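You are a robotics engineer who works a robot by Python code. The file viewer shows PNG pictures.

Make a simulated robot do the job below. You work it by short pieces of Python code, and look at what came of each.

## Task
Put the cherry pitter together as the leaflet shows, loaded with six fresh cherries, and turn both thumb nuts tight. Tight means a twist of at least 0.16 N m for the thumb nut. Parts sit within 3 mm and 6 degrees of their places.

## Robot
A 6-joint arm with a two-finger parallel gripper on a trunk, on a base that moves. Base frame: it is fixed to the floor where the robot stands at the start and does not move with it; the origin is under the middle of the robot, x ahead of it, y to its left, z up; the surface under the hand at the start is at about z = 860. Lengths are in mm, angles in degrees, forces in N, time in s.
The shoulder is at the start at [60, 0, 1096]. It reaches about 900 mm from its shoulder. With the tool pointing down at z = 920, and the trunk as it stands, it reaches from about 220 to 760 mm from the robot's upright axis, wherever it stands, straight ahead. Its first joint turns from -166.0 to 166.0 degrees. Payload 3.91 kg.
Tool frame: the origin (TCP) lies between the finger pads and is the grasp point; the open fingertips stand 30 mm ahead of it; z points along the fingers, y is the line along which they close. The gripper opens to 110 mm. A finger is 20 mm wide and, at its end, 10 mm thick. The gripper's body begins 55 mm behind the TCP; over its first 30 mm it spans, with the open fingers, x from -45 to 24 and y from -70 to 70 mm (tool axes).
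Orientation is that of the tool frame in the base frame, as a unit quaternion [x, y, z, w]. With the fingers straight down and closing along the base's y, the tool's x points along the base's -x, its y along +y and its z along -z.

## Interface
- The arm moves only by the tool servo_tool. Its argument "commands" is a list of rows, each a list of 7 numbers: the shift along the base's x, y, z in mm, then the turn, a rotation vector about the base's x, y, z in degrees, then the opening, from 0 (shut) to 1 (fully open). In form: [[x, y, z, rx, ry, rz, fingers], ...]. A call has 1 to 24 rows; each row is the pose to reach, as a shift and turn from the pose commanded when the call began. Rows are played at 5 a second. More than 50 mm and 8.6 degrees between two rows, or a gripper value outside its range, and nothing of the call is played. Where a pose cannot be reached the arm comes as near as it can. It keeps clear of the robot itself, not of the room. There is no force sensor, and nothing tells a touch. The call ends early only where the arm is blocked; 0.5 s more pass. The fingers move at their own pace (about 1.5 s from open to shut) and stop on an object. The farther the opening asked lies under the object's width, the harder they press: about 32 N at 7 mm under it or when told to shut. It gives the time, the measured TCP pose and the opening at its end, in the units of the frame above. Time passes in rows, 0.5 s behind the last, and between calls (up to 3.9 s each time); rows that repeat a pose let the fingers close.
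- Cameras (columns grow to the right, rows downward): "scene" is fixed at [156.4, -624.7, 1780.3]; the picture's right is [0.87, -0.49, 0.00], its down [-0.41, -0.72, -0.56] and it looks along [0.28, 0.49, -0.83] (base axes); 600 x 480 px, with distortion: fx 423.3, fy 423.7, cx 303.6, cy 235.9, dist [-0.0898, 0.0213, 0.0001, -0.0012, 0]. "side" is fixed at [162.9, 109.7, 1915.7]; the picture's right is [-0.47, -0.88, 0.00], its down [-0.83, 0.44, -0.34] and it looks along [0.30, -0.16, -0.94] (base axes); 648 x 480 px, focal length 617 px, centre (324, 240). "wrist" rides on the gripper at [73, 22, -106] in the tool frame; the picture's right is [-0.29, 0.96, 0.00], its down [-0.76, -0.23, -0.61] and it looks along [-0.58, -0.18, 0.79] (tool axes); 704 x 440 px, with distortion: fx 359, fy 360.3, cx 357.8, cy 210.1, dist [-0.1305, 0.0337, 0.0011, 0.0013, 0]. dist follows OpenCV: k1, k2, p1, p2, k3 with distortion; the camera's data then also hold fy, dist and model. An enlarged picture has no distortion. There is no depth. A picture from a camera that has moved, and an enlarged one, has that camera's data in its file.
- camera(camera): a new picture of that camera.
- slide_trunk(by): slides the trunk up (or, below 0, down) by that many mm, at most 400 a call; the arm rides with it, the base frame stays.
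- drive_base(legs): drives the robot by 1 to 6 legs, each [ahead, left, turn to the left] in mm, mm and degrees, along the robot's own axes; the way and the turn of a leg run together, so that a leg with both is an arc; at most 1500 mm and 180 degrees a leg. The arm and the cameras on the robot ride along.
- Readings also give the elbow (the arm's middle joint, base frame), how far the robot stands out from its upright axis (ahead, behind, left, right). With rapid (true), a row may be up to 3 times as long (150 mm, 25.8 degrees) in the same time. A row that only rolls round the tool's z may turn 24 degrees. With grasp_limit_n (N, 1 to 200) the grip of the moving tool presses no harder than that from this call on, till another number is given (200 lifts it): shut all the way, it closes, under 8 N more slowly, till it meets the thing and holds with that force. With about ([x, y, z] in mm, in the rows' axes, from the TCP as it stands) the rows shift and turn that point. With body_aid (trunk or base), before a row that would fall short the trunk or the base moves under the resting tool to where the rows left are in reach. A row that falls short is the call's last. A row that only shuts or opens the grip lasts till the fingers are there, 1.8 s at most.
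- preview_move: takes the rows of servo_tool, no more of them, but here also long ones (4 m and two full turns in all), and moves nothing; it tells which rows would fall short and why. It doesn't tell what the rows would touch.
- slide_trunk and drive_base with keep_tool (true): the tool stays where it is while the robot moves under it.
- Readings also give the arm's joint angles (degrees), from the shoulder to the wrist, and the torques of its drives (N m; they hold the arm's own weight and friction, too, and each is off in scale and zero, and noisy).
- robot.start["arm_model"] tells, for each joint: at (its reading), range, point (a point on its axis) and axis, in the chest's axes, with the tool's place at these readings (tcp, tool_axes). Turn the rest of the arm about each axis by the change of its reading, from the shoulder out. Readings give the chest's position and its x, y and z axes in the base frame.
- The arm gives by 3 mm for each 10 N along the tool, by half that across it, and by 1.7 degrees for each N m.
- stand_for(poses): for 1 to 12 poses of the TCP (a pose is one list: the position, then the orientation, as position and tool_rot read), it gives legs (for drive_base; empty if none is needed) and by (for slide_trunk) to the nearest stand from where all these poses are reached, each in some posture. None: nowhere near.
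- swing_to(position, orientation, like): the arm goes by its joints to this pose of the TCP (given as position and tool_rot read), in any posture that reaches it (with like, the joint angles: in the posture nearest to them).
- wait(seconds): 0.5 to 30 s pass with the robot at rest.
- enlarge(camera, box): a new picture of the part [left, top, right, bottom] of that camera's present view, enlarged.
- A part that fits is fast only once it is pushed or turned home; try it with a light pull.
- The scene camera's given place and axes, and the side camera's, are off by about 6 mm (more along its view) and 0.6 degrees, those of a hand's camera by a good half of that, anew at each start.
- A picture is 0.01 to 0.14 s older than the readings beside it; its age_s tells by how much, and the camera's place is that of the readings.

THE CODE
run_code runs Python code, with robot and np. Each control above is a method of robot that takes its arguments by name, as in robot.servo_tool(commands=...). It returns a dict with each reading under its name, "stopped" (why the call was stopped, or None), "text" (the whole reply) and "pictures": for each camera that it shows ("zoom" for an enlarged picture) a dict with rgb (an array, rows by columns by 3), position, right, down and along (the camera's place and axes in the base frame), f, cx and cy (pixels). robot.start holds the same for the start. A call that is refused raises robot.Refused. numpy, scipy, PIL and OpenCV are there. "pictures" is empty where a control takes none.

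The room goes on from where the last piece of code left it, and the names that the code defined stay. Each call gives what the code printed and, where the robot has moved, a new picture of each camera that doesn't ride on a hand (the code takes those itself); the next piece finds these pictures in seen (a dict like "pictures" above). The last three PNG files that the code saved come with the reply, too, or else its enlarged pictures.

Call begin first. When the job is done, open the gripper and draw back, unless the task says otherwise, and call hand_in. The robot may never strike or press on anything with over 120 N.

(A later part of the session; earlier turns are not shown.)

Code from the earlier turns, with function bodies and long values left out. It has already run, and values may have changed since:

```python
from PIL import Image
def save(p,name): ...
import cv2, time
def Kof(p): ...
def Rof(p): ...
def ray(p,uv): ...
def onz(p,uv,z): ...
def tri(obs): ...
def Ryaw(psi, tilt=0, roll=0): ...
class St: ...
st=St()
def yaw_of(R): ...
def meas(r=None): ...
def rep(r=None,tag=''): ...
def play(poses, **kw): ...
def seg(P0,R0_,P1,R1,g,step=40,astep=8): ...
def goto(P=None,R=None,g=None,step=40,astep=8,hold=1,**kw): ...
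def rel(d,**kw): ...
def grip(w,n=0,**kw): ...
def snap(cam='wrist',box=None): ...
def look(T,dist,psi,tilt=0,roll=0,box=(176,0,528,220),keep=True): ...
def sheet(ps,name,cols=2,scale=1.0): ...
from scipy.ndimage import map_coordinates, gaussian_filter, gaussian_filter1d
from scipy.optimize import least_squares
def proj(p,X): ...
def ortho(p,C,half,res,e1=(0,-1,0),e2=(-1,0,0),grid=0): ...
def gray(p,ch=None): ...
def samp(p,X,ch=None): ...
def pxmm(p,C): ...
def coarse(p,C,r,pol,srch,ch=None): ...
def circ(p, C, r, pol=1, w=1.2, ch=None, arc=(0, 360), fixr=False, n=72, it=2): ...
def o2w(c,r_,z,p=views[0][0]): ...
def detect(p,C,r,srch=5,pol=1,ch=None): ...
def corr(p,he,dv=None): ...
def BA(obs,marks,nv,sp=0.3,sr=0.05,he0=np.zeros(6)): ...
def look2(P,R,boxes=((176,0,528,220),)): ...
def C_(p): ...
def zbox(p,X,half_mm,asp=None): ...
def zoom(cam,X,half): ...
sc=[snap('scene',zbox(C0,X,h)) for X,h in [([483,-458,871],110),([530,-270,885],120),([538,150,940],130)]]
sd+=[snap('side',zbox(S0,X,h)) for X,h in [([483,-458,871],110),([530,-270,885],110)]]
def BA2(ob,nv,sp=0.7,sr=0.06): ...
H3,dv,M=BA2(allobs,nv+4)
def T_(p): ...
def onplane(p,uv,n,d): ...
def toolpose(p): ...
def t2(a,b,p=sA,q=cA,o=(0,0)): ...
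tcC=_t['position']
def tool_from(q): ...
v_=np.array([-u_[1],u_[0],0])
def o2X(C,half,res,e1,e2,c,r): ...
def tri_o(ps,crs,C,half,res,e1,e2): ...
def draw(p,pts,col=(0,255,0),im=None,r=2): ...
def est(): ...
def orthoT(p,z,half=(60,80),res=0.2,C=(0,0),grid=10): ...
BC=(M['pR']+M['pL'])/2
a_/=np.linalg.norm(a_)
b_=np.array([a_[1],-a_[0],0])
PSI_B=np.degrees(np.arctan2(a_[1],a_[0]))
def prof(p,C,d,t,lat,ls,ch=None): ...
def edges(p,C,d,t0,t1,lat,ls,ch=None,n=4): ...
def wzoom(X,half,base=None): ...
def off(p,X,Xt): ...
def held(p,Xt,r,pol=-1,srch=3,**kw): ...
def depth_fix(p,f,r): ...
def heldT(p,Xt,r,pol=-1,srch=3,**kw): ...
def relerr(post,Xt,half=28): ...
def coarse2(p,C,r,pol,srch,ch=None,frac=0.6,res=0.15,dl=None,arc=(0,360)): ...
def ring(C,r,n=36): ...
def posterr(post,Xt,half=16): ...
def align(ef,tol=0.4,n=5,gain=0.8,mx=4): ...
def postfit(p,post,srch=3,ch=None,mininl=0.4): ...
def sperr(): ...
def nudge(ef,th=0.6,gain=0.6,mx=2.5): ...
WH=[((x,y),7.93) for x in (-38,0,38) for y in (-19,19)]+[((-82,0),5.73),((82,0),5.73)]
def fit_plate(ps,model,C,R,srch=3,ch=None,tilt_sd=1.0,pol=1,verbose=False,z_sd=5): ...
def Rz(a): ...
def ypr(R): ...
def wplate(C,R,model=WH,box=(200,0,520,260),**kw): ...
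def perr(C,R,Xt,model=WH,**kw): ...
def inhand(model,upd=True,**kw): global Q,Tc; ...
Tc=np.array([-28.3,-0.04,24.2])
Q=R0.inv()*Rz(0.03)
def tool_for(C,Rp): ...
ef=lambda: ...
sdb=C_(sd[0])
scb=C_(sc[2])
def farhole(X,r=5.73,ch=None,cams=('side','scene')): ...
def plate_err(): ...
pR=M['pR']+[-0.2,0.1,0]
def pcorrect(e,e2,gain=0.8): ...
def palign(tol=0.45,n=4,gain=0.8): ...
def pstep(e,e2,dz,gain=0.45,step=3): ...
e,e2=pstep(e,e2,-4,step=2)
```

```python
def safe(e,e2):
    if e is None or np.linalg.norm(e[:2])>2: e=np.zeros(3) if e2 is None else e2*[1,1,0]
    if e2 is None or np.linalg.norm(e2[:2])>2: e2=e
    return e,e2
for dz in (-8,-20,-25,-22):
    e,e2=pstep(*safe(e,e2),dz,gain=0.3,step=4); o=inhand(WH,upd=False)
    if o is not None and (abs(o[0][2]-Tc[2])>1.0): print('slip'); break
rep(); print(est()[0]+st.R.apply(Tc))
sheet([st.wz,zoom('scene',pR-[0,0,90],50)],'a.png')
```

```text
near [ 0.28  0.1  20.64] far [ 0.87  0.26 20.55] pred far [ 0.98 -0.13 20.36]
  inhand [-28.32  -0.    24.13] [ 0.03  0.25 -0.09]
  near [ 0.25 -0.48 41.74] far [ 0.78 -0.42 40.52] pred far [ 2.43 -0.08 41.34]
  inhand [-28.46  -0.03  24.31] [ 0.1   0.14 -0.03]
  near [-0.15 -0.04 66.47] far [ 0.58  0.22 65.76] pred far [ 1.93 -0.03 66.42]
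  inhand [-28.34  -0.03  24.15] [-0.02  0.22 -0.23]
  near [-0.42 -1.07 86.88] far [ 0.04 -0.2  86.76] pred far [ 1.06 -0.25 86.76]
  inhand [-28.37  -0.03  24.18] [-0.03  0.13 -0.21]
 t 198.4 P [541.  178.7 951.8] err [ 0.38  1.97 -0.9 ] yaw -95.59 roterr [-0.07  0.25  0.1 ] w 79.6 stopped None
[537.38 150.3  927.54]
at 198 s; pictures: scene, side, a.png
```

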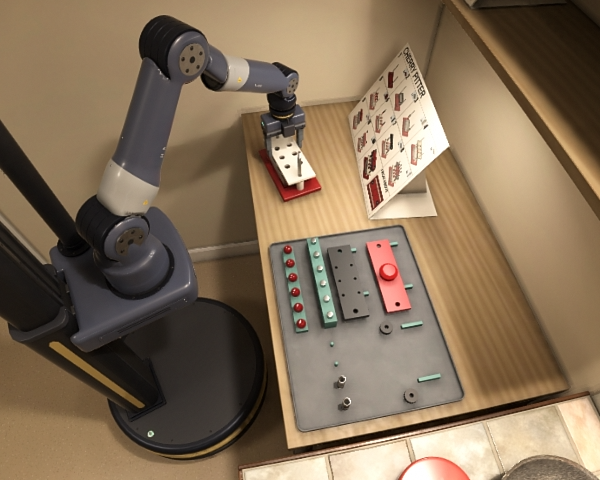

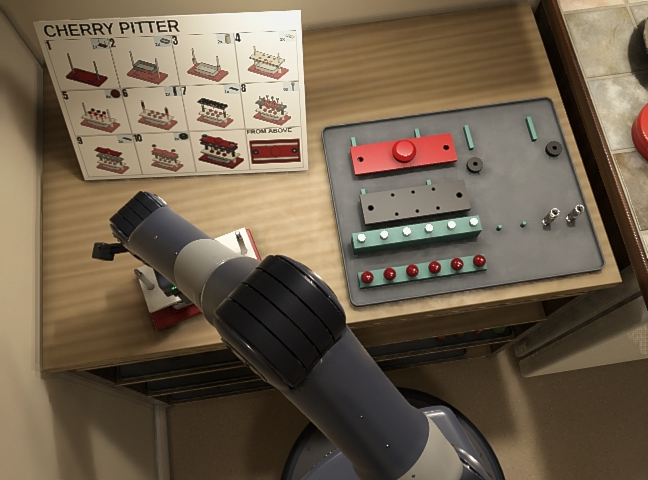

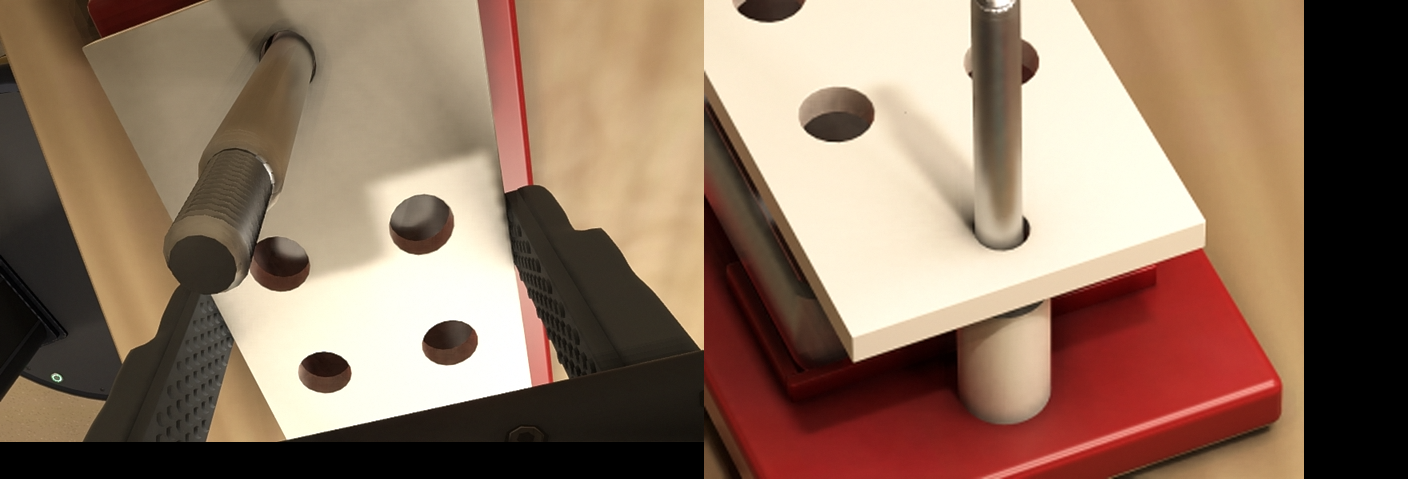

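```python
rel([0,-0.2,-8.5],step=3,hold=2); inhand(WH,upd=False); print(est()[0]+st.R.apply(Tc))
grip(94); rel([0,0,40],step=15); rel([0,0,110])
goto([400,-30,1110],-19,g=36/110); goto([330,-330,1100],-19)
ps=[zoom('side',BC+[0,0,918],95),zoom('scene',BC+[0,0,918],95)]
WP,WR=fit_plate(ps,WH[:6],BC+[0,0,918],Rz(PSI_B),verbose=True); print(WP,ypr(WR))
sheet(ps,'a.png')
goto([300,-380,1100],-19)
ps2=[zoom('side',[370,-200,880],100),zoom('scene',[370,-200,880],125)]
sheet(ps2,'b.png')
```

```text
inhand [-28.38  -0.03  24.22] [-0.03  0.24 -0.17]
[536.9  149.29 919.75]
   holes [(-38, -19), (-38, 19), (0, -19), (0, 19), (38, -19), (38, 19), (-38, 19), (0, -19), (0, 19), (38, -19), (38, 19)] rms 0.056926933082164816 dr [-0.    0.   -0.01  0.01  0.    0.01  0.03  0.02  0.04  0.01  0.03]
[537.62 149.66 918.9 ] [84.42 -0.12  0.08]
at 209 s; pictures: scene, side, a.png, b.png
```

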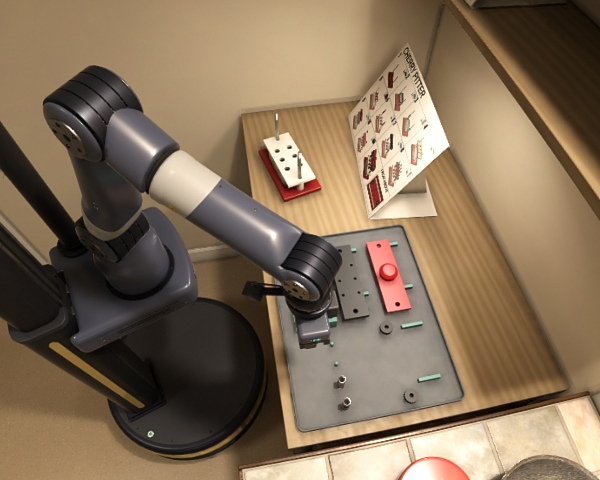

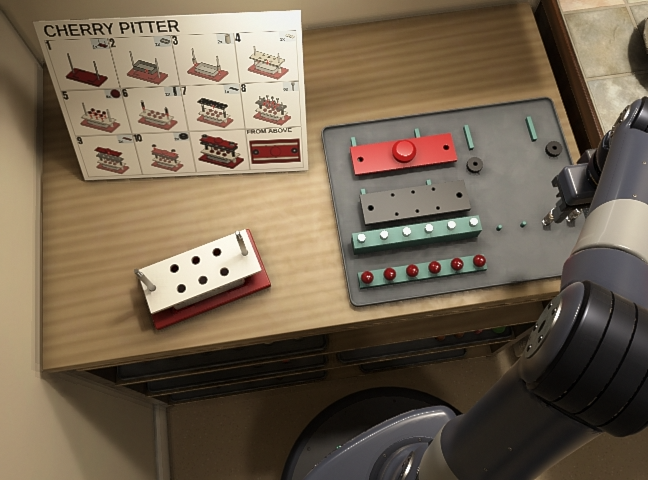

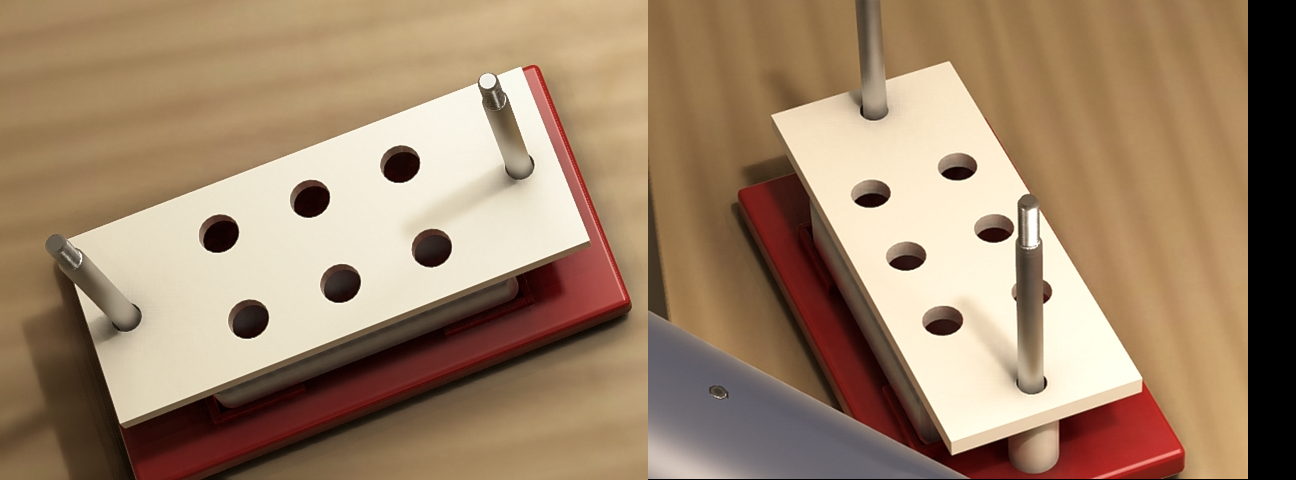

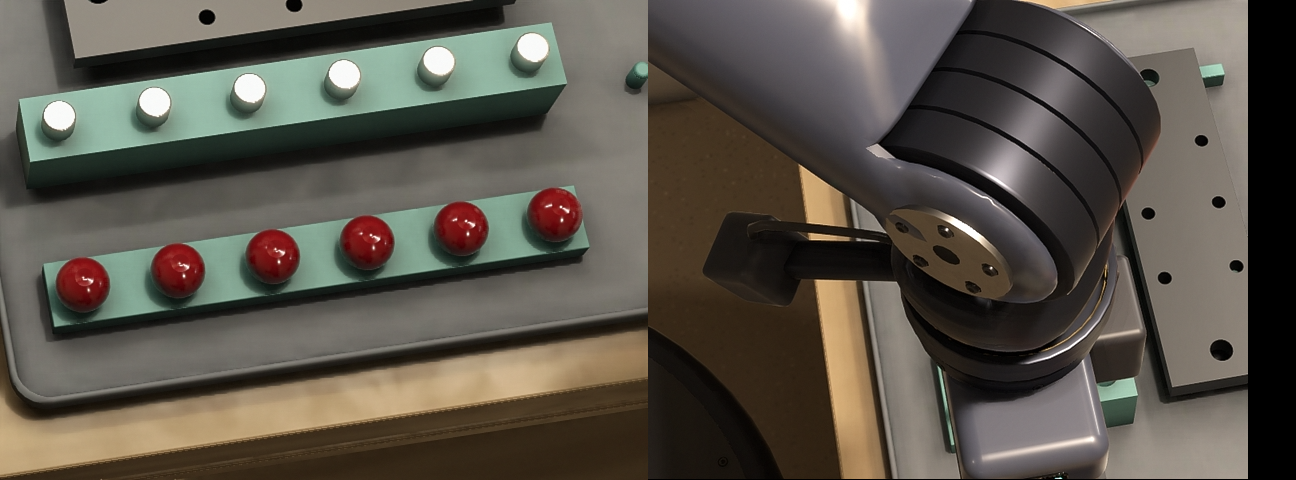

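```python
goto([330,120,1150],-19)
ps2=[zoom('side',[400,-210,880],105),zoom('scene',[400,-210,880],135)]
def sphere(p,C,r=11.3,w=2.5):
    # silhouette fit on red chroma, in the plane normal to the ray
    C=np.array(C,float); ang=np.linspace(0,2*np.pi,72,endpoint=False)
    if 'chr' not in p:
        a=gaussian_filter(p['rgb'].astype(np.float32),(0.7,0.7,0)); p['chr']=(a[...,0]-a[...,1])/(a[...,0]+a[...,1]+12)
    for it in range(3):
        n=C-p['position']; n/=np.linalg.norm(n); e1=np.cross(n,[0,1,0]); e1/=np.linalg.norm(e1); e2=np.cross(n,e1)
        d=np.cos(ang)[:,None]*e1+np.sin(ang)[:,None]*e2; t=np.arange(-w,w,0.05)
        uv=proj(p,C+d[:,None]*(r+t)[None,:,None]); I=map_coordinates(p['chr'],[uv[...,1],uv[...,0]],order=1)
        G=-gaussian_filter1d(I,4,axis=1,order=1); k=G.argmax(1); ok=G.max(1)>0.003
        if ok.sum()<15: return None
        pts=np.stack([np.cos(ang),np.sin(ang)],1)[ok]*(r+t[k[ok]])[:,None]
        o=least_squares(lambda x:np.linalg.norm(pts-x[:2],axis=1)-x[2],[0,0,r],loss='cauchy',f_scale=0.15)
        C=C+o.x[0]*e1+o.x[1]*e2; r=o.x[2]; w=max(1.2,w*0.6)
    return dict(C=C,r=r,inl=float((np.abs(o.fun)<0.3).sum()/72))
CH=[];PN=[]
for k in range(6):
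    X=np.array([404,-104.2,880])+(np.array([335.5,-293.8,880])-[404,-104.2,880])*k/5+[0,0,0]
    o=[]
    for p in ps2:
        uv=proj(p,X); a=p['rgb'].astype(int); m=((a[...,0]>a[...,1]*2+15)).astype(np.uint8)
        m=cv2.morphologyEx(m,cv2.MORPH_CLOSE,np.ones((9,9))); n,lab,stt,cen=cv2.connectedComponentsWithStats(m)
        j=min([i for i in range(1,n) if stt[i,4]>300],key=lambda i:np.linalg.norm(cen[i]-uv)); o.append((p,cen[j]))
    X,_=tri(o); fs=[sphere(p,X) for p in ps2]; X,res=tri([(p,proj(p,f['C'])) for p,f in zip(ps2,fs)]); CH.append(X); print(X,res,[round(f['r'],2) for f in fs])
sheet(ps2,'a.png')
goto([400,-50,1080],40); goto(CH[2]+[0,0,100]-20*v_,70.7,g=1,hold=2); w=C_(snap(box=(220,0,520,188))); save(w,'b.png')
```

```text
[ 400.42 -101.2   884.43] [0.02, 0.02] [np.float64(10.7), np.float64(10.6)]
[ 387.13 -139.15  884.76] [0.1, 0.1] [np.float64(10.45), np.float64(10.51)]
[ 373.81 -176.88  884.51] [0.08, 0.08] [np.float64(10.55), np.float64(10.56)]
[ 360.5  -214.63  884.31] [0.04, 0.04] [np.float64(10.61), np.float64(10.55)]
[ 347.23 -252.46  884.4 ] [0.04, 0.04] [np.float64(10.59), np.float64(10.53)]
[ 333.89 -290.35  884.25] [0.01, 0.01] [np.float64(10.69), np.float64(10.62)]
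at 217 s; pictures: scene, side, a.png, b.png
```

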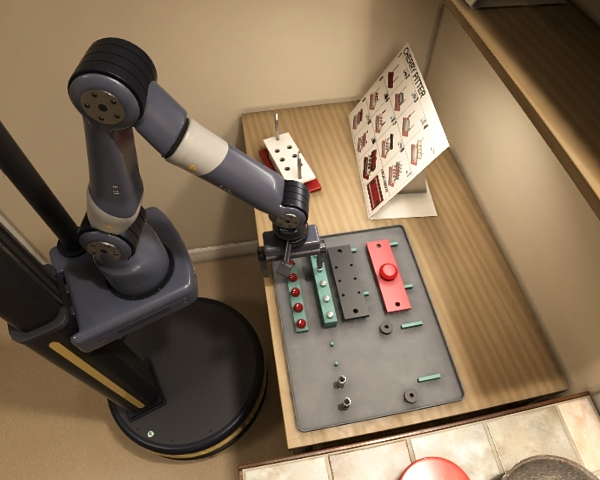

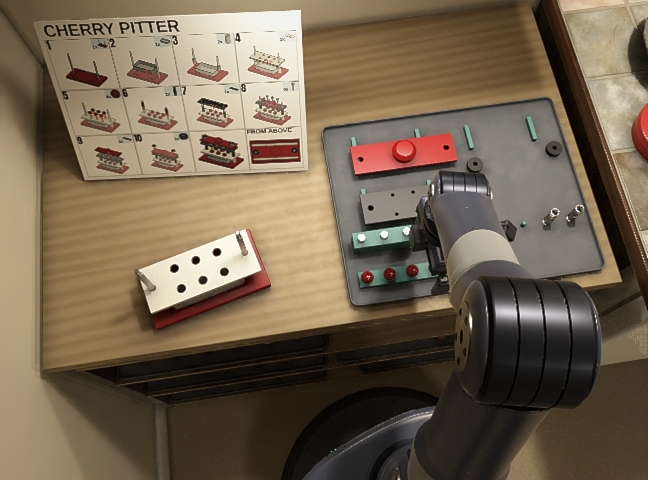

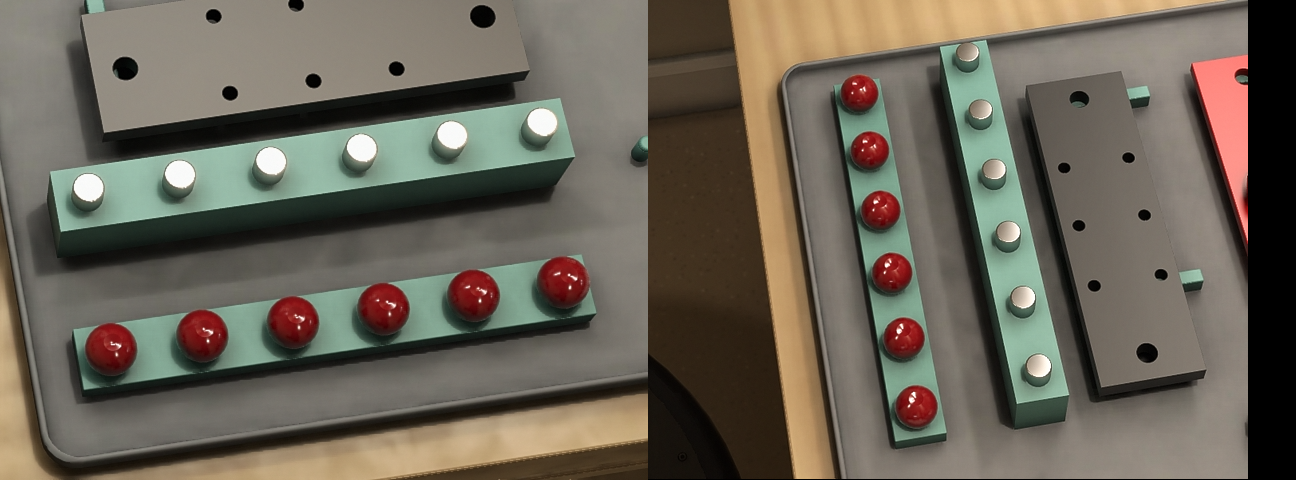

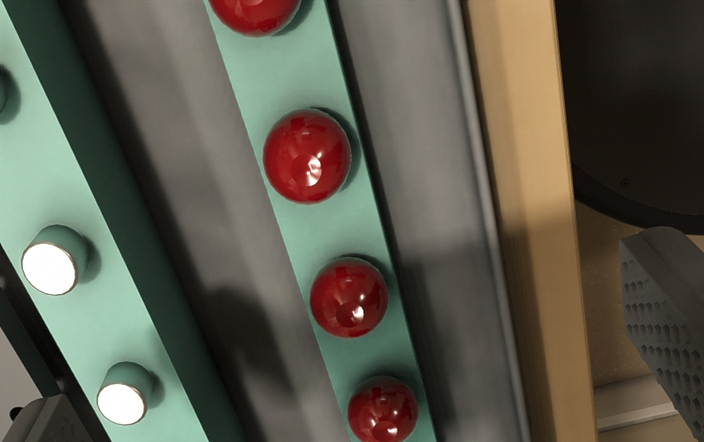

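```python
ZC=26.0
def settle_to(Pdes,tol=0.7,n=3,gain=0.5):
    for k in range(n):
        e=Pdes-est()[0]
        if np.abs(e).max()<tol: break
        rel(gain*e)
    return e
def pick_cherry(k,psi):
    X=CH[k]; R=Ryaw(psi)
    goto(X+[0,0,ZC+70],R,g=31/110); goto(X+[0,0,ZC+16],step=20,hold=2)
    wz=wzoom(X,25); f=sphere(wz,X,10.5); 
    o,v=ray(wz,proj(wz,f['C'])); Xm=o+v*(X[2]-o[2])/v[2]
    e=off(wz,Xm,[0,0,ZC]); print(' approach',e,round(f['r'],2),f['inl'])
    assert np.linalg.norm(e[:2])<3.5
    rel([0.8*e[0],0.8*e[1],e[2]+0.3],step=5,hold=2); print(' at',est()[0]-X)
    grip(0,grasp_limit_n=2.5); st.last=robot.wait(seconds=0.7); print(' width',st.last['width'])
    rel([0,0,8],step=4); rel([0,0,60],step=20,hold=1)
    P,Rt=tool_from(C_(snap())); wz=wzoom(P+Rt.apply([0,0,ZC]),22); P,Rt=tool_from(wz); f=sphere(wz,P+Rt.apply([0,0,ZC]),10.5)
    o,v=ray(wz,proj(wz,f['C'])); Xm=o+v*(P[2]-ZC-o[2])/v[2]; T=Rt.inv().apply(Xm-P); print(' in hand',T,round(f['r'],2),f['inl'],'w',st.last['width'])
    st.wz=wz
    return T
T=pick_cherry(0,70.7); save(st.wz,'a.png')
```

```text
approach [  0.2   -1.67 -15.7 ] 11.01 0.7638888888888888
 at [ 0.61 -0.49 25.51]
 width 21.8
 in hand [ 0.47 -0.38 26.  ] 10.84 0.5833333333333334 w 21.8
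at 224 s; pictures: scene, side, a.png
```

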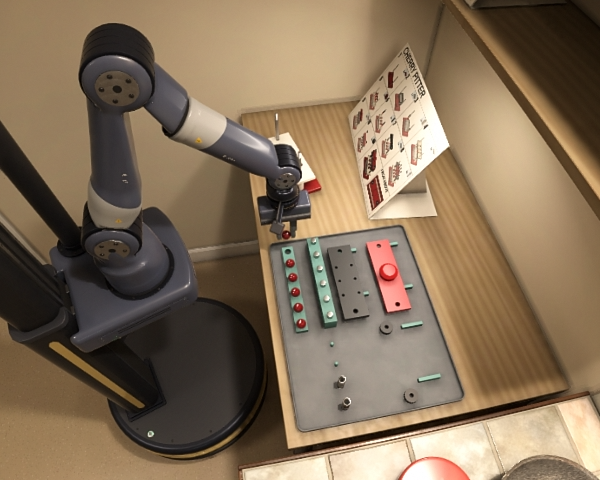

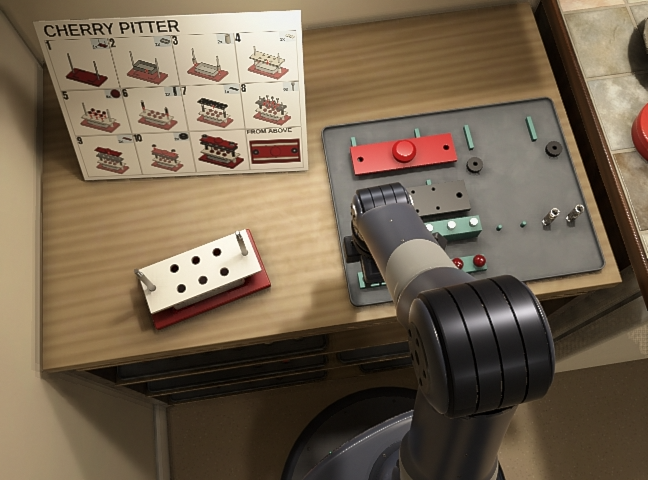

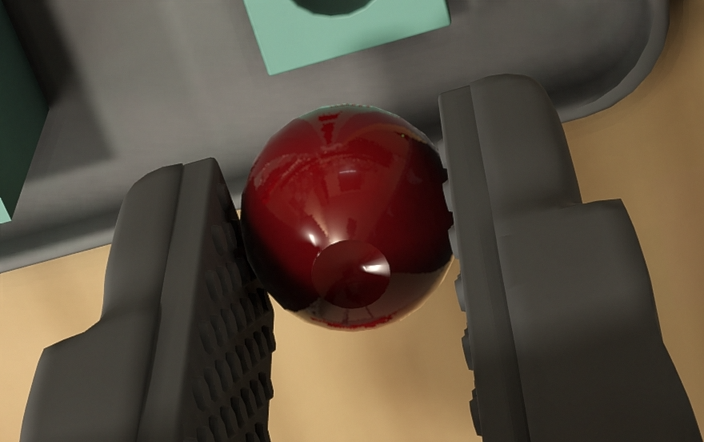

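```python
ZS=WP[2]+7.6
def place_cherry(x,y,T,psi):
    H=WP+WR.apply([x,y,0]); H[2]=ZS; R=Ryaw(psi); Pd=H-R.apply(T)
    goto([st.P[0],st.P[1],1085]); goto([Pd[0],Pd[1],1085],R,step=35)
    goto(Pd+[0,0,60],step=25); goto(Pd+[0,0,18],step=15,hold=2)
    e=Pd+[0,0,18]-est()[0]; print(' hover',e)
    rel([0.6*e[0],0.6*e[1],-12+e[2]],step=5,hold=1)
    e=Pd+[0,0,6]-est()[0]; print(' low',e)
    rel([0.4*e[0],0.4*e[1],-5.5+0.6*e[2]],step=3,hold=2); print(' set',Pd-est()[0])
    grip(26.5,n=1)
    rel([0,0,25],step=8); 
    wz=wzoom(H,45); st.wz=wz
    rel([0,0,1085-st.P[2]])
place_cherry(-38,-19,T,PSI_B)
sheet([st.wz,zoom('scene',BC+[0,0,925],70)],'a.png')
```

```text
hover [-0.93 -0.32 -0.45]
 low [ 0.45 -0.6   1.4 ]
 set [ 0.23  0.31 -0.24]
at 235 s; pictures: scene, side, a.png
```

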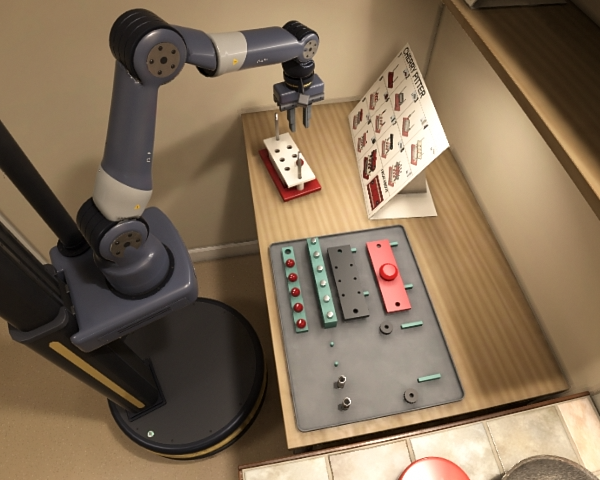

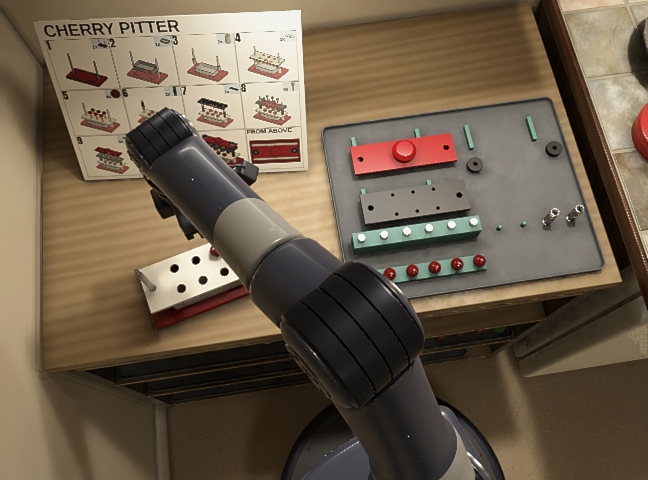

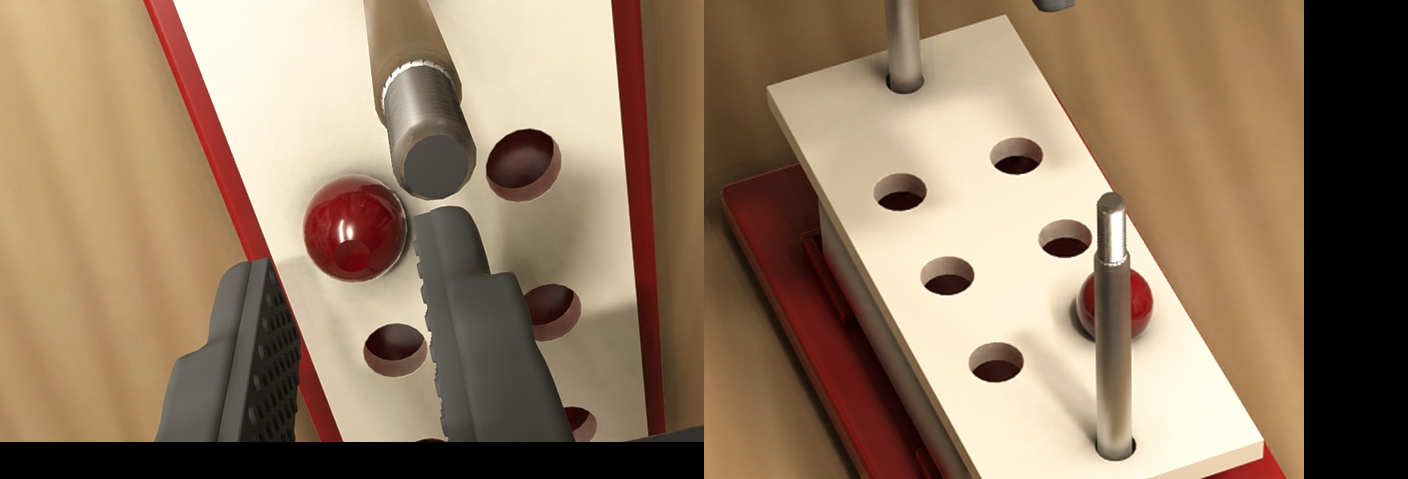

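```python
ims=[]
for k,(x,y) in zip((1,2,3),((0,-19),(-38,19),(0,19))):
    goto([CH[k][0]+20,CH[k][1]+40,1085],70.7,g=31/110)
    T=pick_cherry(k,70.7); ims.append(st.wz)
    assert 20.5<st.last['width']<23 and np.linalg.norm(T[:2])<3
    place_cherry(x,y,T,PSI_B); ims.append(st.wz)
sheet(ims,'a.png',2,0.7)
```

```text
approach [  0.73  -1.06 -14.25] 10.88 0.7916666666666666
 at [-0.13  0.36 26.55]
 width 21.2
 in hand [ 1.23 -0.37 26.  ] 10.67 0.5 w 21.2
 hover [ 1.45 -1.26  0.93]
 low [-0.66  0.65  0.67]
 set [-0.12 -1.13 -1.7 ]
 approach [ -0.37  -3.02 -13.43] 10.88 0.75
 at [-0.01 -0.08 27.94]
 width 21.7
 in hand [ 0.64  0.63 26.  ] 10.7 0.3888888888888889 w 21.7
 hover [ 0.32 -0.04  0.97]
 low [ 0.27 -0.97 -0.02]
 set [ 0.1  -0.58 -2.14]
 approach [  0.59  -1.75 -14.79] 10.89 0.7638888888888888
 at [ 1.21 -0.4  25.33]
 width 21.6
 in hand [ 0.38  0.3  26.  ] 10.77 0.5694444444444444 w 21.6
 hover [-0.78 -0.04  2.28]
 low [ 1.09  0.13 -1.41]
 set [ 0.42 -0.14 -1.7 ]
at 300 s; pictures: scene, side, a.png
```

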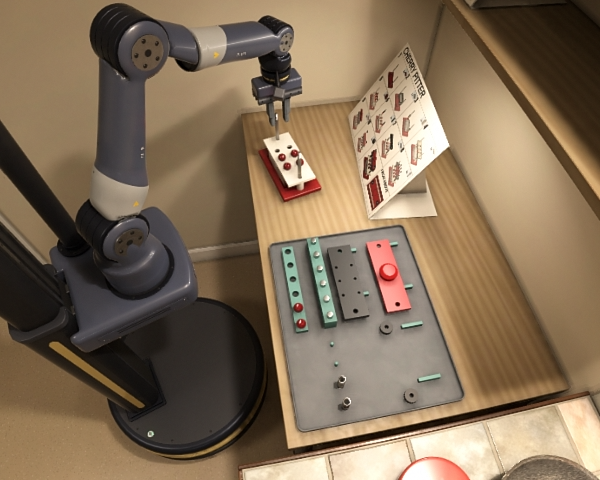

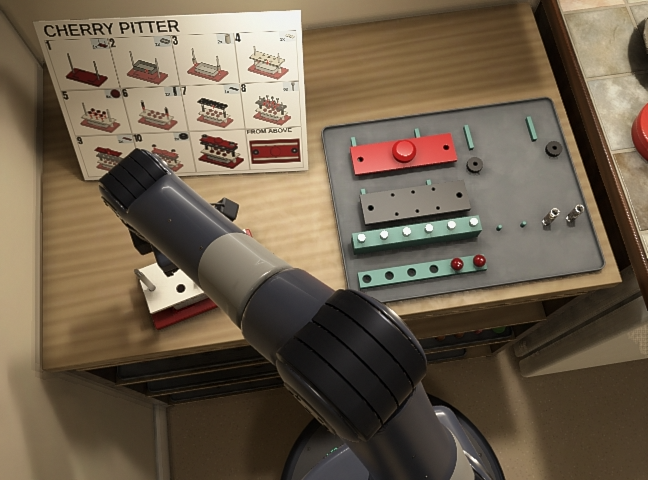

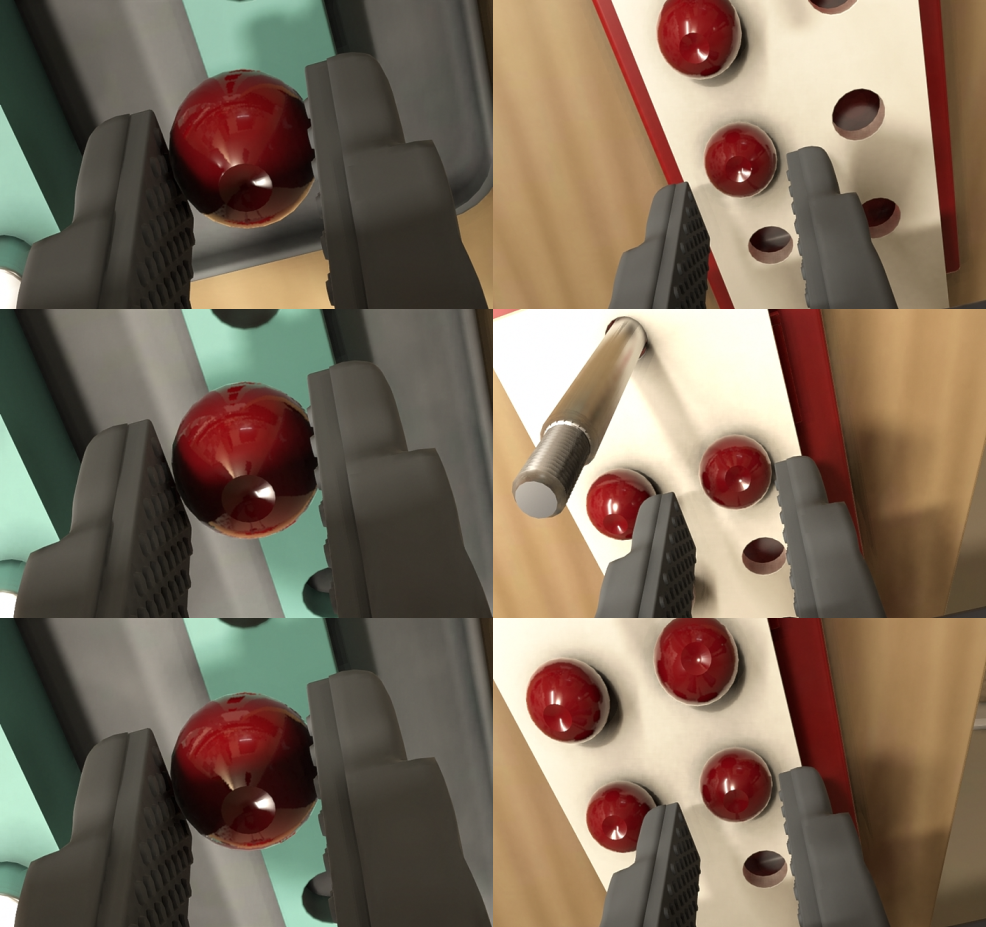

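```python
def cherry_view(xy):
    R=Ryaw(PSI_B-90,28); cam=BC+[0,0,1180]
    goto([st.P[0],st.P[1],max(st.P[2],1085)]); goto(cam-R.apply(tcC),R,g=1,hold=2)
    w=C_(snap()); out=[]
    for x,y in xy:
        H=WP+WR.apply([x,y,0]); H[2]=ZS; wz=wzoom(H,20,w); f=sphere(wz,H,11.0)
        o,v=ray(wz,proj(wz,f['C'])); Xm=o+v*(ZS-o[2])/v[2]
        im=ortho(wz,Xm+[0,0,10.3],14,0.08,-a_,-b_); im=(255*(im/255.)**0.6).astype(np.uint8); c=im.shape[0]//2
        cv2.circle(im,(c,c),int(3.7/0.08),(0,255,0),1); cv2.drawMarker(im,(c,c),(0,255,0),cv2.MARKER_CROSS,8); cv2.putText(im,str((x,y)),(5,20),0,0.6,(0,0,255),2)
        out.append(im); print((x,y),Xm-H,round(f['r'],2))
    return out,w
o,w=cherry_view([(0,-19),(-38,-19),(0,19),(-38,19)]); sheet(o,'a.png',2); save(w,'b.png')
```

```text
(0, -19) [0.6  0.35 0.  ] 10.14
(-38, -19) [0.54 0.06 0.  ] 10.17
(0, 19) [-0.46  0.38  0.  ] 10.2
(-38, 19) [-0.38  0.26  0.  ] 9.98
at 304 s; pictures: scene, side, a.png, b.png
```

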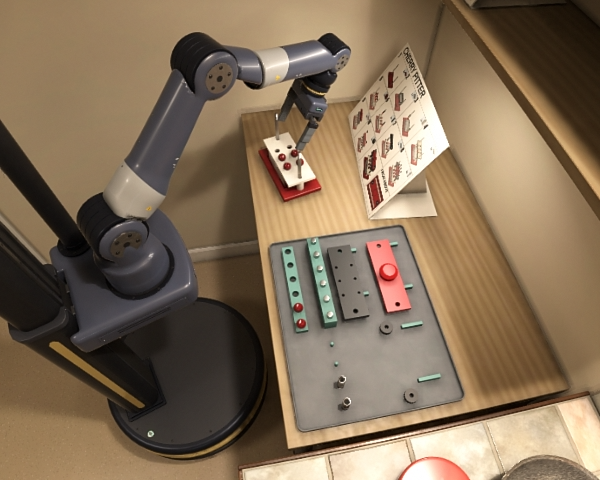

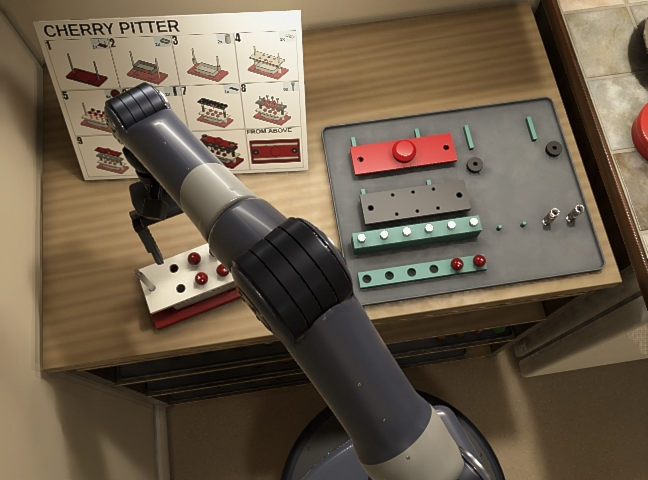

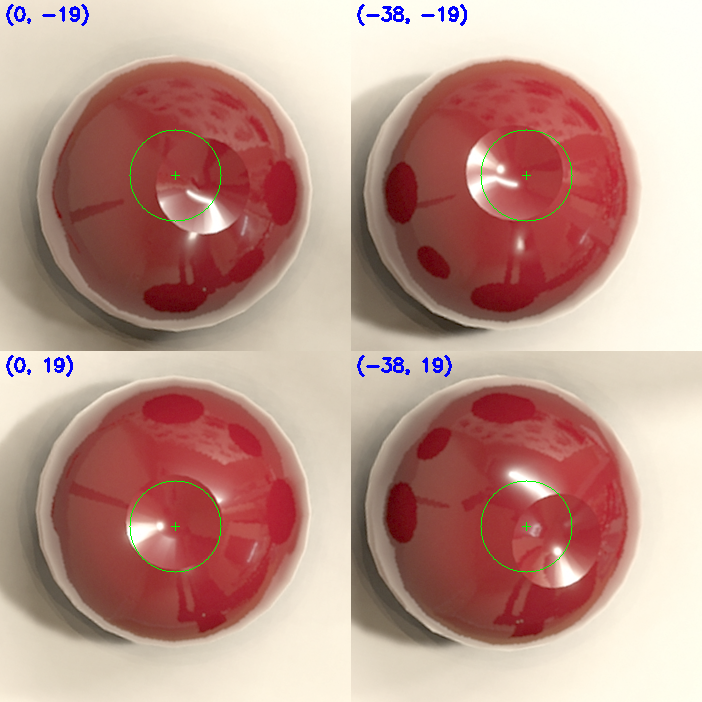

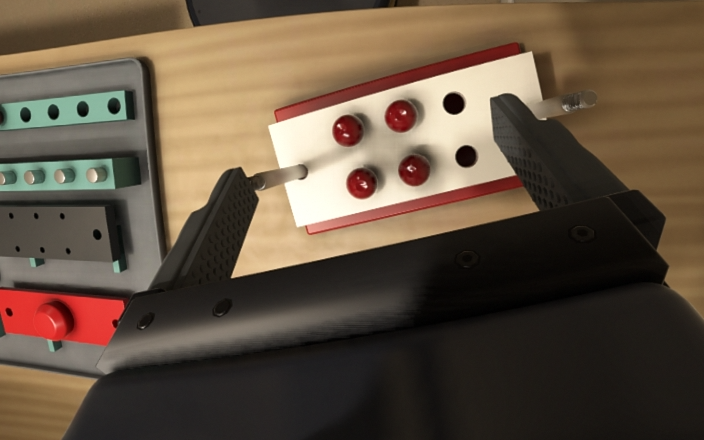

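```python
def cpts(C,r,pol,n=40):
    a=np.linspace(0,2*np.pi,n,endpoint=False); d=np.stack([np.cos(a),np.sin(a),0*a],1)
    return np.array(C)+r*d,d,np.full(n,pol)
def lpts(A,B,nrm,pol,step=2.0):
    n=int(np.linalg.norm(np.array(B)-A)/step)+1
    return np.linspace(A,B,n),np.tile(nrm,(n,1)),np.full(n,pol)
def shiftcam(p,d):
    q=dict(p); q['position']=p['position']+d; return q
def track(p,prims,ch=None,srch=2.0,zsd=0.8,show=False):
    X=np.concatenate([q[0] for q in prims]);N=np.concatenate([q[1] for q in prims]);pol=np.concatenate([q[2] for q in prims])
    gray(p,ch); uv=proj(p,X); h,w_=p['rgb'].shape[:2]; ok=(uv[:,0]>6)&(uv[:,0]<w_-6)&(uv[:,1]>6)&(uv[:,1]<h-6)&((X-p['position'])@p['along']>20)
    X,N,pol=X[ok],N[ok],pol[ok]; s=p['f']/((X-p['position'])@p['along']); dl=(1.6/s)[:,None]
    best=(-1,None)
    g=np.arange(-srch,srch+1e-6,0.25)
    for dz in (-1,0,1):
        D=np.stack(np.meshgrid(g,g,[dz],indexing='ij'),-1).reshape(-1,1,3)
        o=samp(p,X+N*dl-D,ch);i=samp(p,X-N*dl-D,ch); c=np.nan_to_num((o-i)/(o+i+20)); c=np.where(pol==0,np.abs(c),c*pol)
        sc_=np.clip(c,-0.03,0.1).sum(1); k=sc_.argmax()
        if sc_[k]>best[0]: best=(sc_[k],D[k,0].astype(float))
    d=best[1]
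    for w in (0.7,0.4):
        q=shiftcam(p,d); t=np.arange(-w-0.6,w+0.6,0.03)
        I=samp(q,X[:,None]+N[:,None]*t[None,:,None],ch); G=np.nan_to_num(gaussian_filter1d(I,4,axis=1,order=1)/0.03)
        G=np.where(pol[:,None]==0,np.abs(G),G*pol[:,None]); G[:,np.abs(t)>w]=0; k=G.argmax(1); m=G.max(1); ok=(m>18)&(np.abs(t[k])<w-0.04)
        Y=X+N*t[k][:,None]; v=Y-q['position']; A=np.stack([N[:,0],N[:,1],-(N[:,:2]*v[:,:2]).sum(1)/v[:,2]],1)
        o=least_squares(lambda x:np.r_[(t[k]+A@x)[ok]/0.08,(d[2]+x[2])/zsd],np.zeros(3),loss='cauchy'); d=d+o.x
    inl=np.abs(o.fun[:-1])<2; J=A[ok][inl]; sd=np.sqrt(np.diag(np.linalg.inv(J.T@J/0.15**2+np.diag([.1,.1,1/zsd**2]))))
    q=shiftcam(p,d); st.tr=dict(d=d,n=int(inl.sum()),of=len(X),sd=sd)
    if show:
        im=draw(q,X,(255,0,0),r=1); st.im=draw(q,X[ok][inl],(0,255,0),im,1)
    return q
def wprims(holes,ends=True):
    f=lambda x,y: WP+WR.apply([x,y,0]); ex=WR.apply([1,0,0]); ey=WR.apply([0,1,0])
    pr=[cpts(f(x,y),7.95,1) for x,y in holes]+[cpts(f(x,0),5.75,1) for x in (-82,82)]
    pr+=[lpts(f(-95,s*40),f(95,s*40),s*ey,-1,3) for s in (-1,1)]
    if ends: pr+=[lpts(f(s*97,-38),f(s*97,38),s*ex,-1,2) for s in (-1,1)]
    return pr
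def cpos(x,y): 
    H=WP+WR.apply([x,y,0]); H[2]=ZS; return H
# dimple of (0,-19) lies toward -a and -b; straighten about the closing axis
H=cpos(0,-19); Rg=Ryaw(PSI_B-180,-6.5)
print('tool up',Rg.apply([0,0,-1])@a_)
goto([st.P[0],st.P[1],1100]); goto(H+[0,0,160],Ryaw(PSI_B-180),g=27.5/110); goto(H+[0,0,60]-Rg.apply([0,0,ZC]),Rg,step=25); goto(H+[0,0,20]-Rg.apply([0,0,ZC]),step=12,hold=2)
q=track(C_(snap(box=(200,0,520,220))),wprims([(38,-19),(38,19)]),show=True); print(st.tr); P,Rt=tool_from(q); print(H-P-Rt.apply([0,0,ZC]))
Image.fromarray(st.im).save('a.png')
```

```text
tool up 0.11320321376790675
{'d': array([-1.23,  0.86,  1.69]), 'n': 121, 'of': 158, 'sd': array([0.03, 0.03, 0.08])}
[  0.64  -2.34 -19.28]
at 311 s; pictures: scene, side, a.png
```

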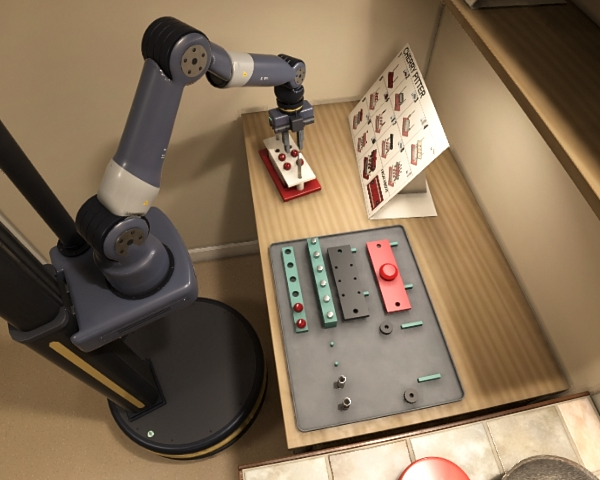

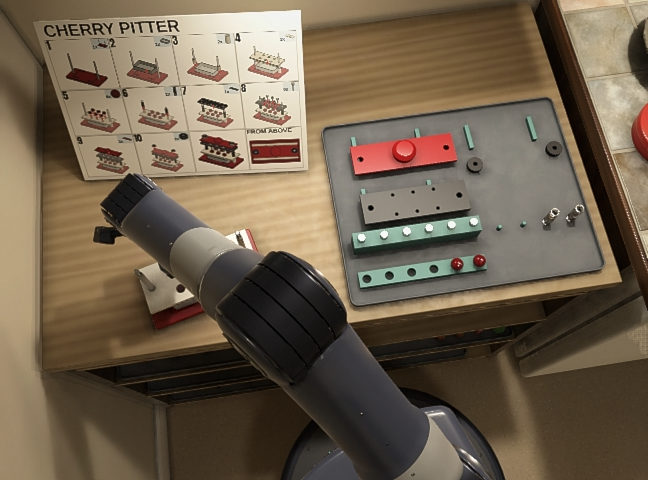

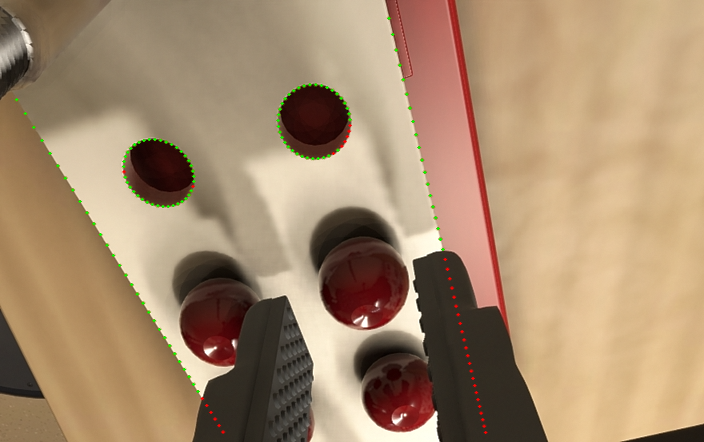

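```python
def wtool(prims,box=(200,0,520,220),**kw):
    q=track(C_(snap(box=box)),prims,show=True,**kw); st.wz=q
    if st.tr['n']<25 or st.tr['sd'][:2].max()>0.25: raise RuntimeError('weak track %s'%st.tr)
    return tool_from(q)
def servo_pt(H,T,prims,tol=0.35,ztol=0.6,n=8,gain=0.5,verbose=True,**kw):
    for k in range(n):
        P,Rt=wtool(prims,**kw); e=H-P-Rt.apply(T)
        if verbose: print('   s',e,st.tr['n'])
        if np.linalg.norm(e[:2])<tol and abs(e[2])<ztol: return e
        if k<n-1: rel(np.where(np.abs(e)>2,0.9,gain)*e)
    return e
def straighten(x,y,psi,t0,t1,prims):
    H=cpos(x,y); Rg=Ryaw(psi,t0); T=np.array([0,0,ZC])
    goto(H+[0,0,18]-Rg.apply(T),Rg,g=27.5/110,step=15,hold=2)
    servo_pt(H+[0,0,18],T,prims,0.8,1.5,3)
    rel([0,0,-18],step=4,hold=2); servo_pt(H,T,prims,0.6,0.8,4)
    grip(0,grasp_limit_n=2.5); st.last=robot.wait(seconds=0.7); print(' width',st.last['width'])
    P,Rt=wtool(prims); T=Rt.inv().apply(H-P); T[1]=0; print(' T',T)
    rel([0,0,3],step=1.5); Cc=st.P+st.R.apply(T); R1=Ryaw(psi,t1); goto(Cc-R1.apply(T),R1,astep=3,hold=2)
    servo_pt(H+[0,0,2.5],T,prims,0.5,0.8,4); rel([0,0,-1.8]); servo_pt(H+[0,0,0.4],T,prims,0.35,0.5,8)
    grip(26.5,n=1); rel([0,0,25],step=8); rel([0,0,1090-st.P[2]])
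straighten(0,-19,PSI_B-180,6.5,-6.5,wprims([(38,-19),(38,19)]))
o,w=cherry_view([(0,-19),(-38,-19),(0,19),(-38,19)]); sheet(o,'a.png',2)
```

```text
s [ 1.23 -1.54  1.1 ] 113
   s [-0.11 -0.37  0.3 ] 124
   s [ 0.85  0.11 -0.76] 109
   s [-0.06 -0.6   0.22] 102
   s [-0.01 -0.58  0.16] 99
 width 21.8
 T [-0.72  0.   25.3 ]
   s [-0.59  0.91 -1.45] 110
   s [-0.49  0.77  0.31] 111
   s [-0.02  0.29  0.37] 117
   s [-0.12  0.08 -0.51] 110
   s [ 0.18 -0.24 -0.77] 110
   s [-0.12 -0.34 -0.2 ] 108
   s [-0.27 -0.34 -0.29] 105
   s [ 0.4   0.06 -0.37] 112
   s [ 0.41  0.08 -0.4 ] 110
   s [ 0.43  0.09 -0.37] 108
   s [0.09 0.09 0.04] 113
(0, -19) [0.17 0.3  0.  ] 10.2
(-38, -19) [ 0.24 -0.11  0.  ] 10.16
(0, 19) [-0.87  0.39  0.  ] 10.35
(-38, 19) [-0.91  0.13  0.  ] 9.98
at 331 s; pictures: scene, side, a.png
```

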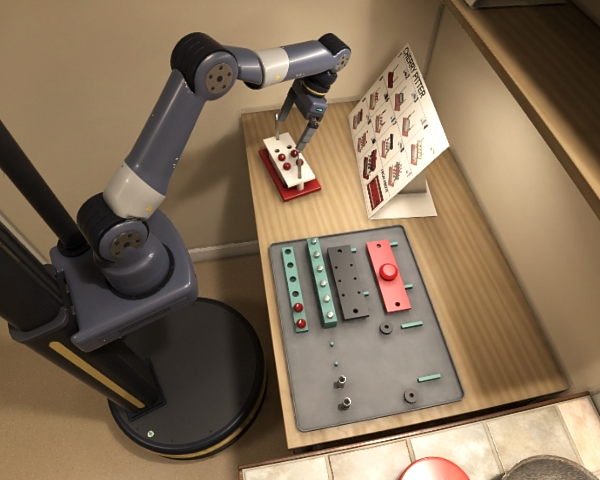

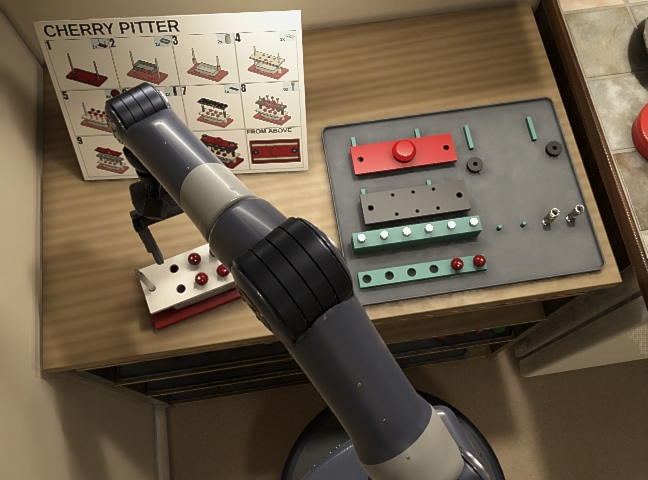

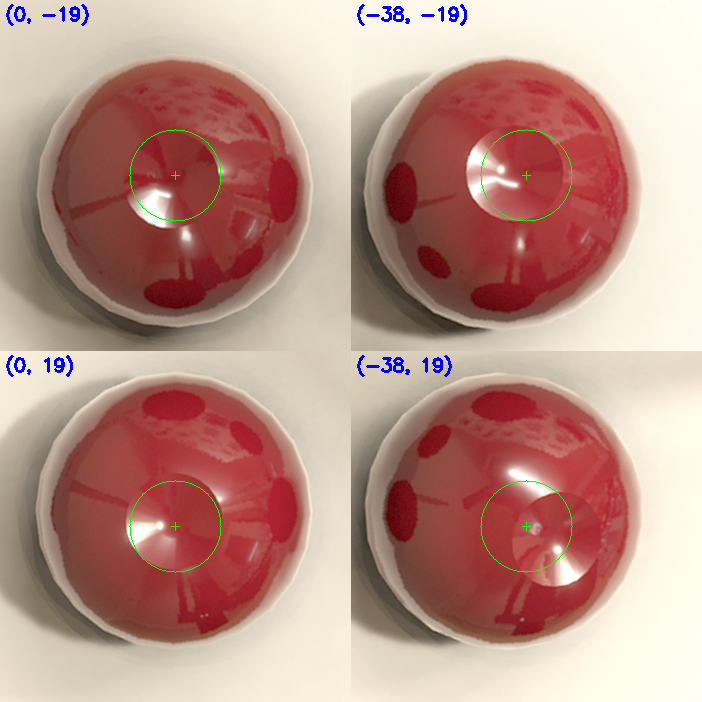

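```python
def straighten2(x,y,R0_,R1,prims,zc=26.7):
    H=cpos(x,y); Rg=R0_; T=np.array([0,0,zc])
    goto([st.P[0],st.P[1],1100]); goto(H+[0,0,170],Rg,g=27.5/110)
    goto(H+[0,0,18]-Rg.apply(T),Rg,step=15,hold=2)
    servo_pt(H+[0,0,18],T,prims,0.8,1.5,3)
    rel([0,0,-17.5],step=4,hold=2); servo_pt(H,T,prims,0.6,0.8,4)
    grip(0,grasp_limit_n=2.5); st.last=robot.wait(seconds=0.7); print(' width',st.last['width'])
    P,Rt=wtool(prims); T=Rt.inv().apply(H-P); T[1]=0; print(' T',T)
    rel([0,0,3],step=1.5); Cc=st.P+st.R.apply(T); goto(Cc-R1.apply(T),R1,astep=3,hold=2)
    servo_pt(H+[0,0,2.5],T,prims,0.5,0.8,4); rel([0,0,-1.6]); servo_pt(H+[0,0,0.5],T,prims,0.35,0.5,8)
    grip(26.5,n=1); rel([0,0,25],step=8); rel([0,0,1090-st.P[2]])
straighten2(-38,19,Ryaw(PSI_B,-4,-3),Ryaw(PSI_B,9,3),wprims([]))
a1=st.im
o,w=cherry_view([(0,-19),(-38,-19),(0,19),(-38,19)]); sheet(o,'a.png',2); Image.fromarray(a1).save('b.png')
```

```text
s [ 1.58 -1.85  0.24] 76
   s [ 0.27 -0.69  0.42] 68
   s [ 0.69  0.12 -0.43] 86
   s [0.33 0.42 0.13] 84
 width 21.5
 T [-0.14  0.   26.91]
   s [ 0.32 -0.31 -0.6 ] 76
   s [-0.24 -0.31 -0.62] 80
   s [-0.16 -0.27 -0.7 ] 81
   s [ 0.43 -0.57 -0.19] 81
   s [ 0.61  0.39 -0.33] 83
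   s [0.28 0.49 0.5 ] 79
   s [0.23 0.54 0.44] 81
   s [ 0.3  -0.75  0.11] 78
   s [-0.02 -0.57 -0.15] 81
(0, -19) [0.97 0.81 0.  ] 10.23
(-38, -19) [0.99 0.45 0.  ] 10.23
(0, 19) [-0.12  0.83  0.  ] 10.32
(-38, 19) [0.08 0.63 0.  ] 9.93
at 357 s; pictures: scene, side, a.png, b.png
```

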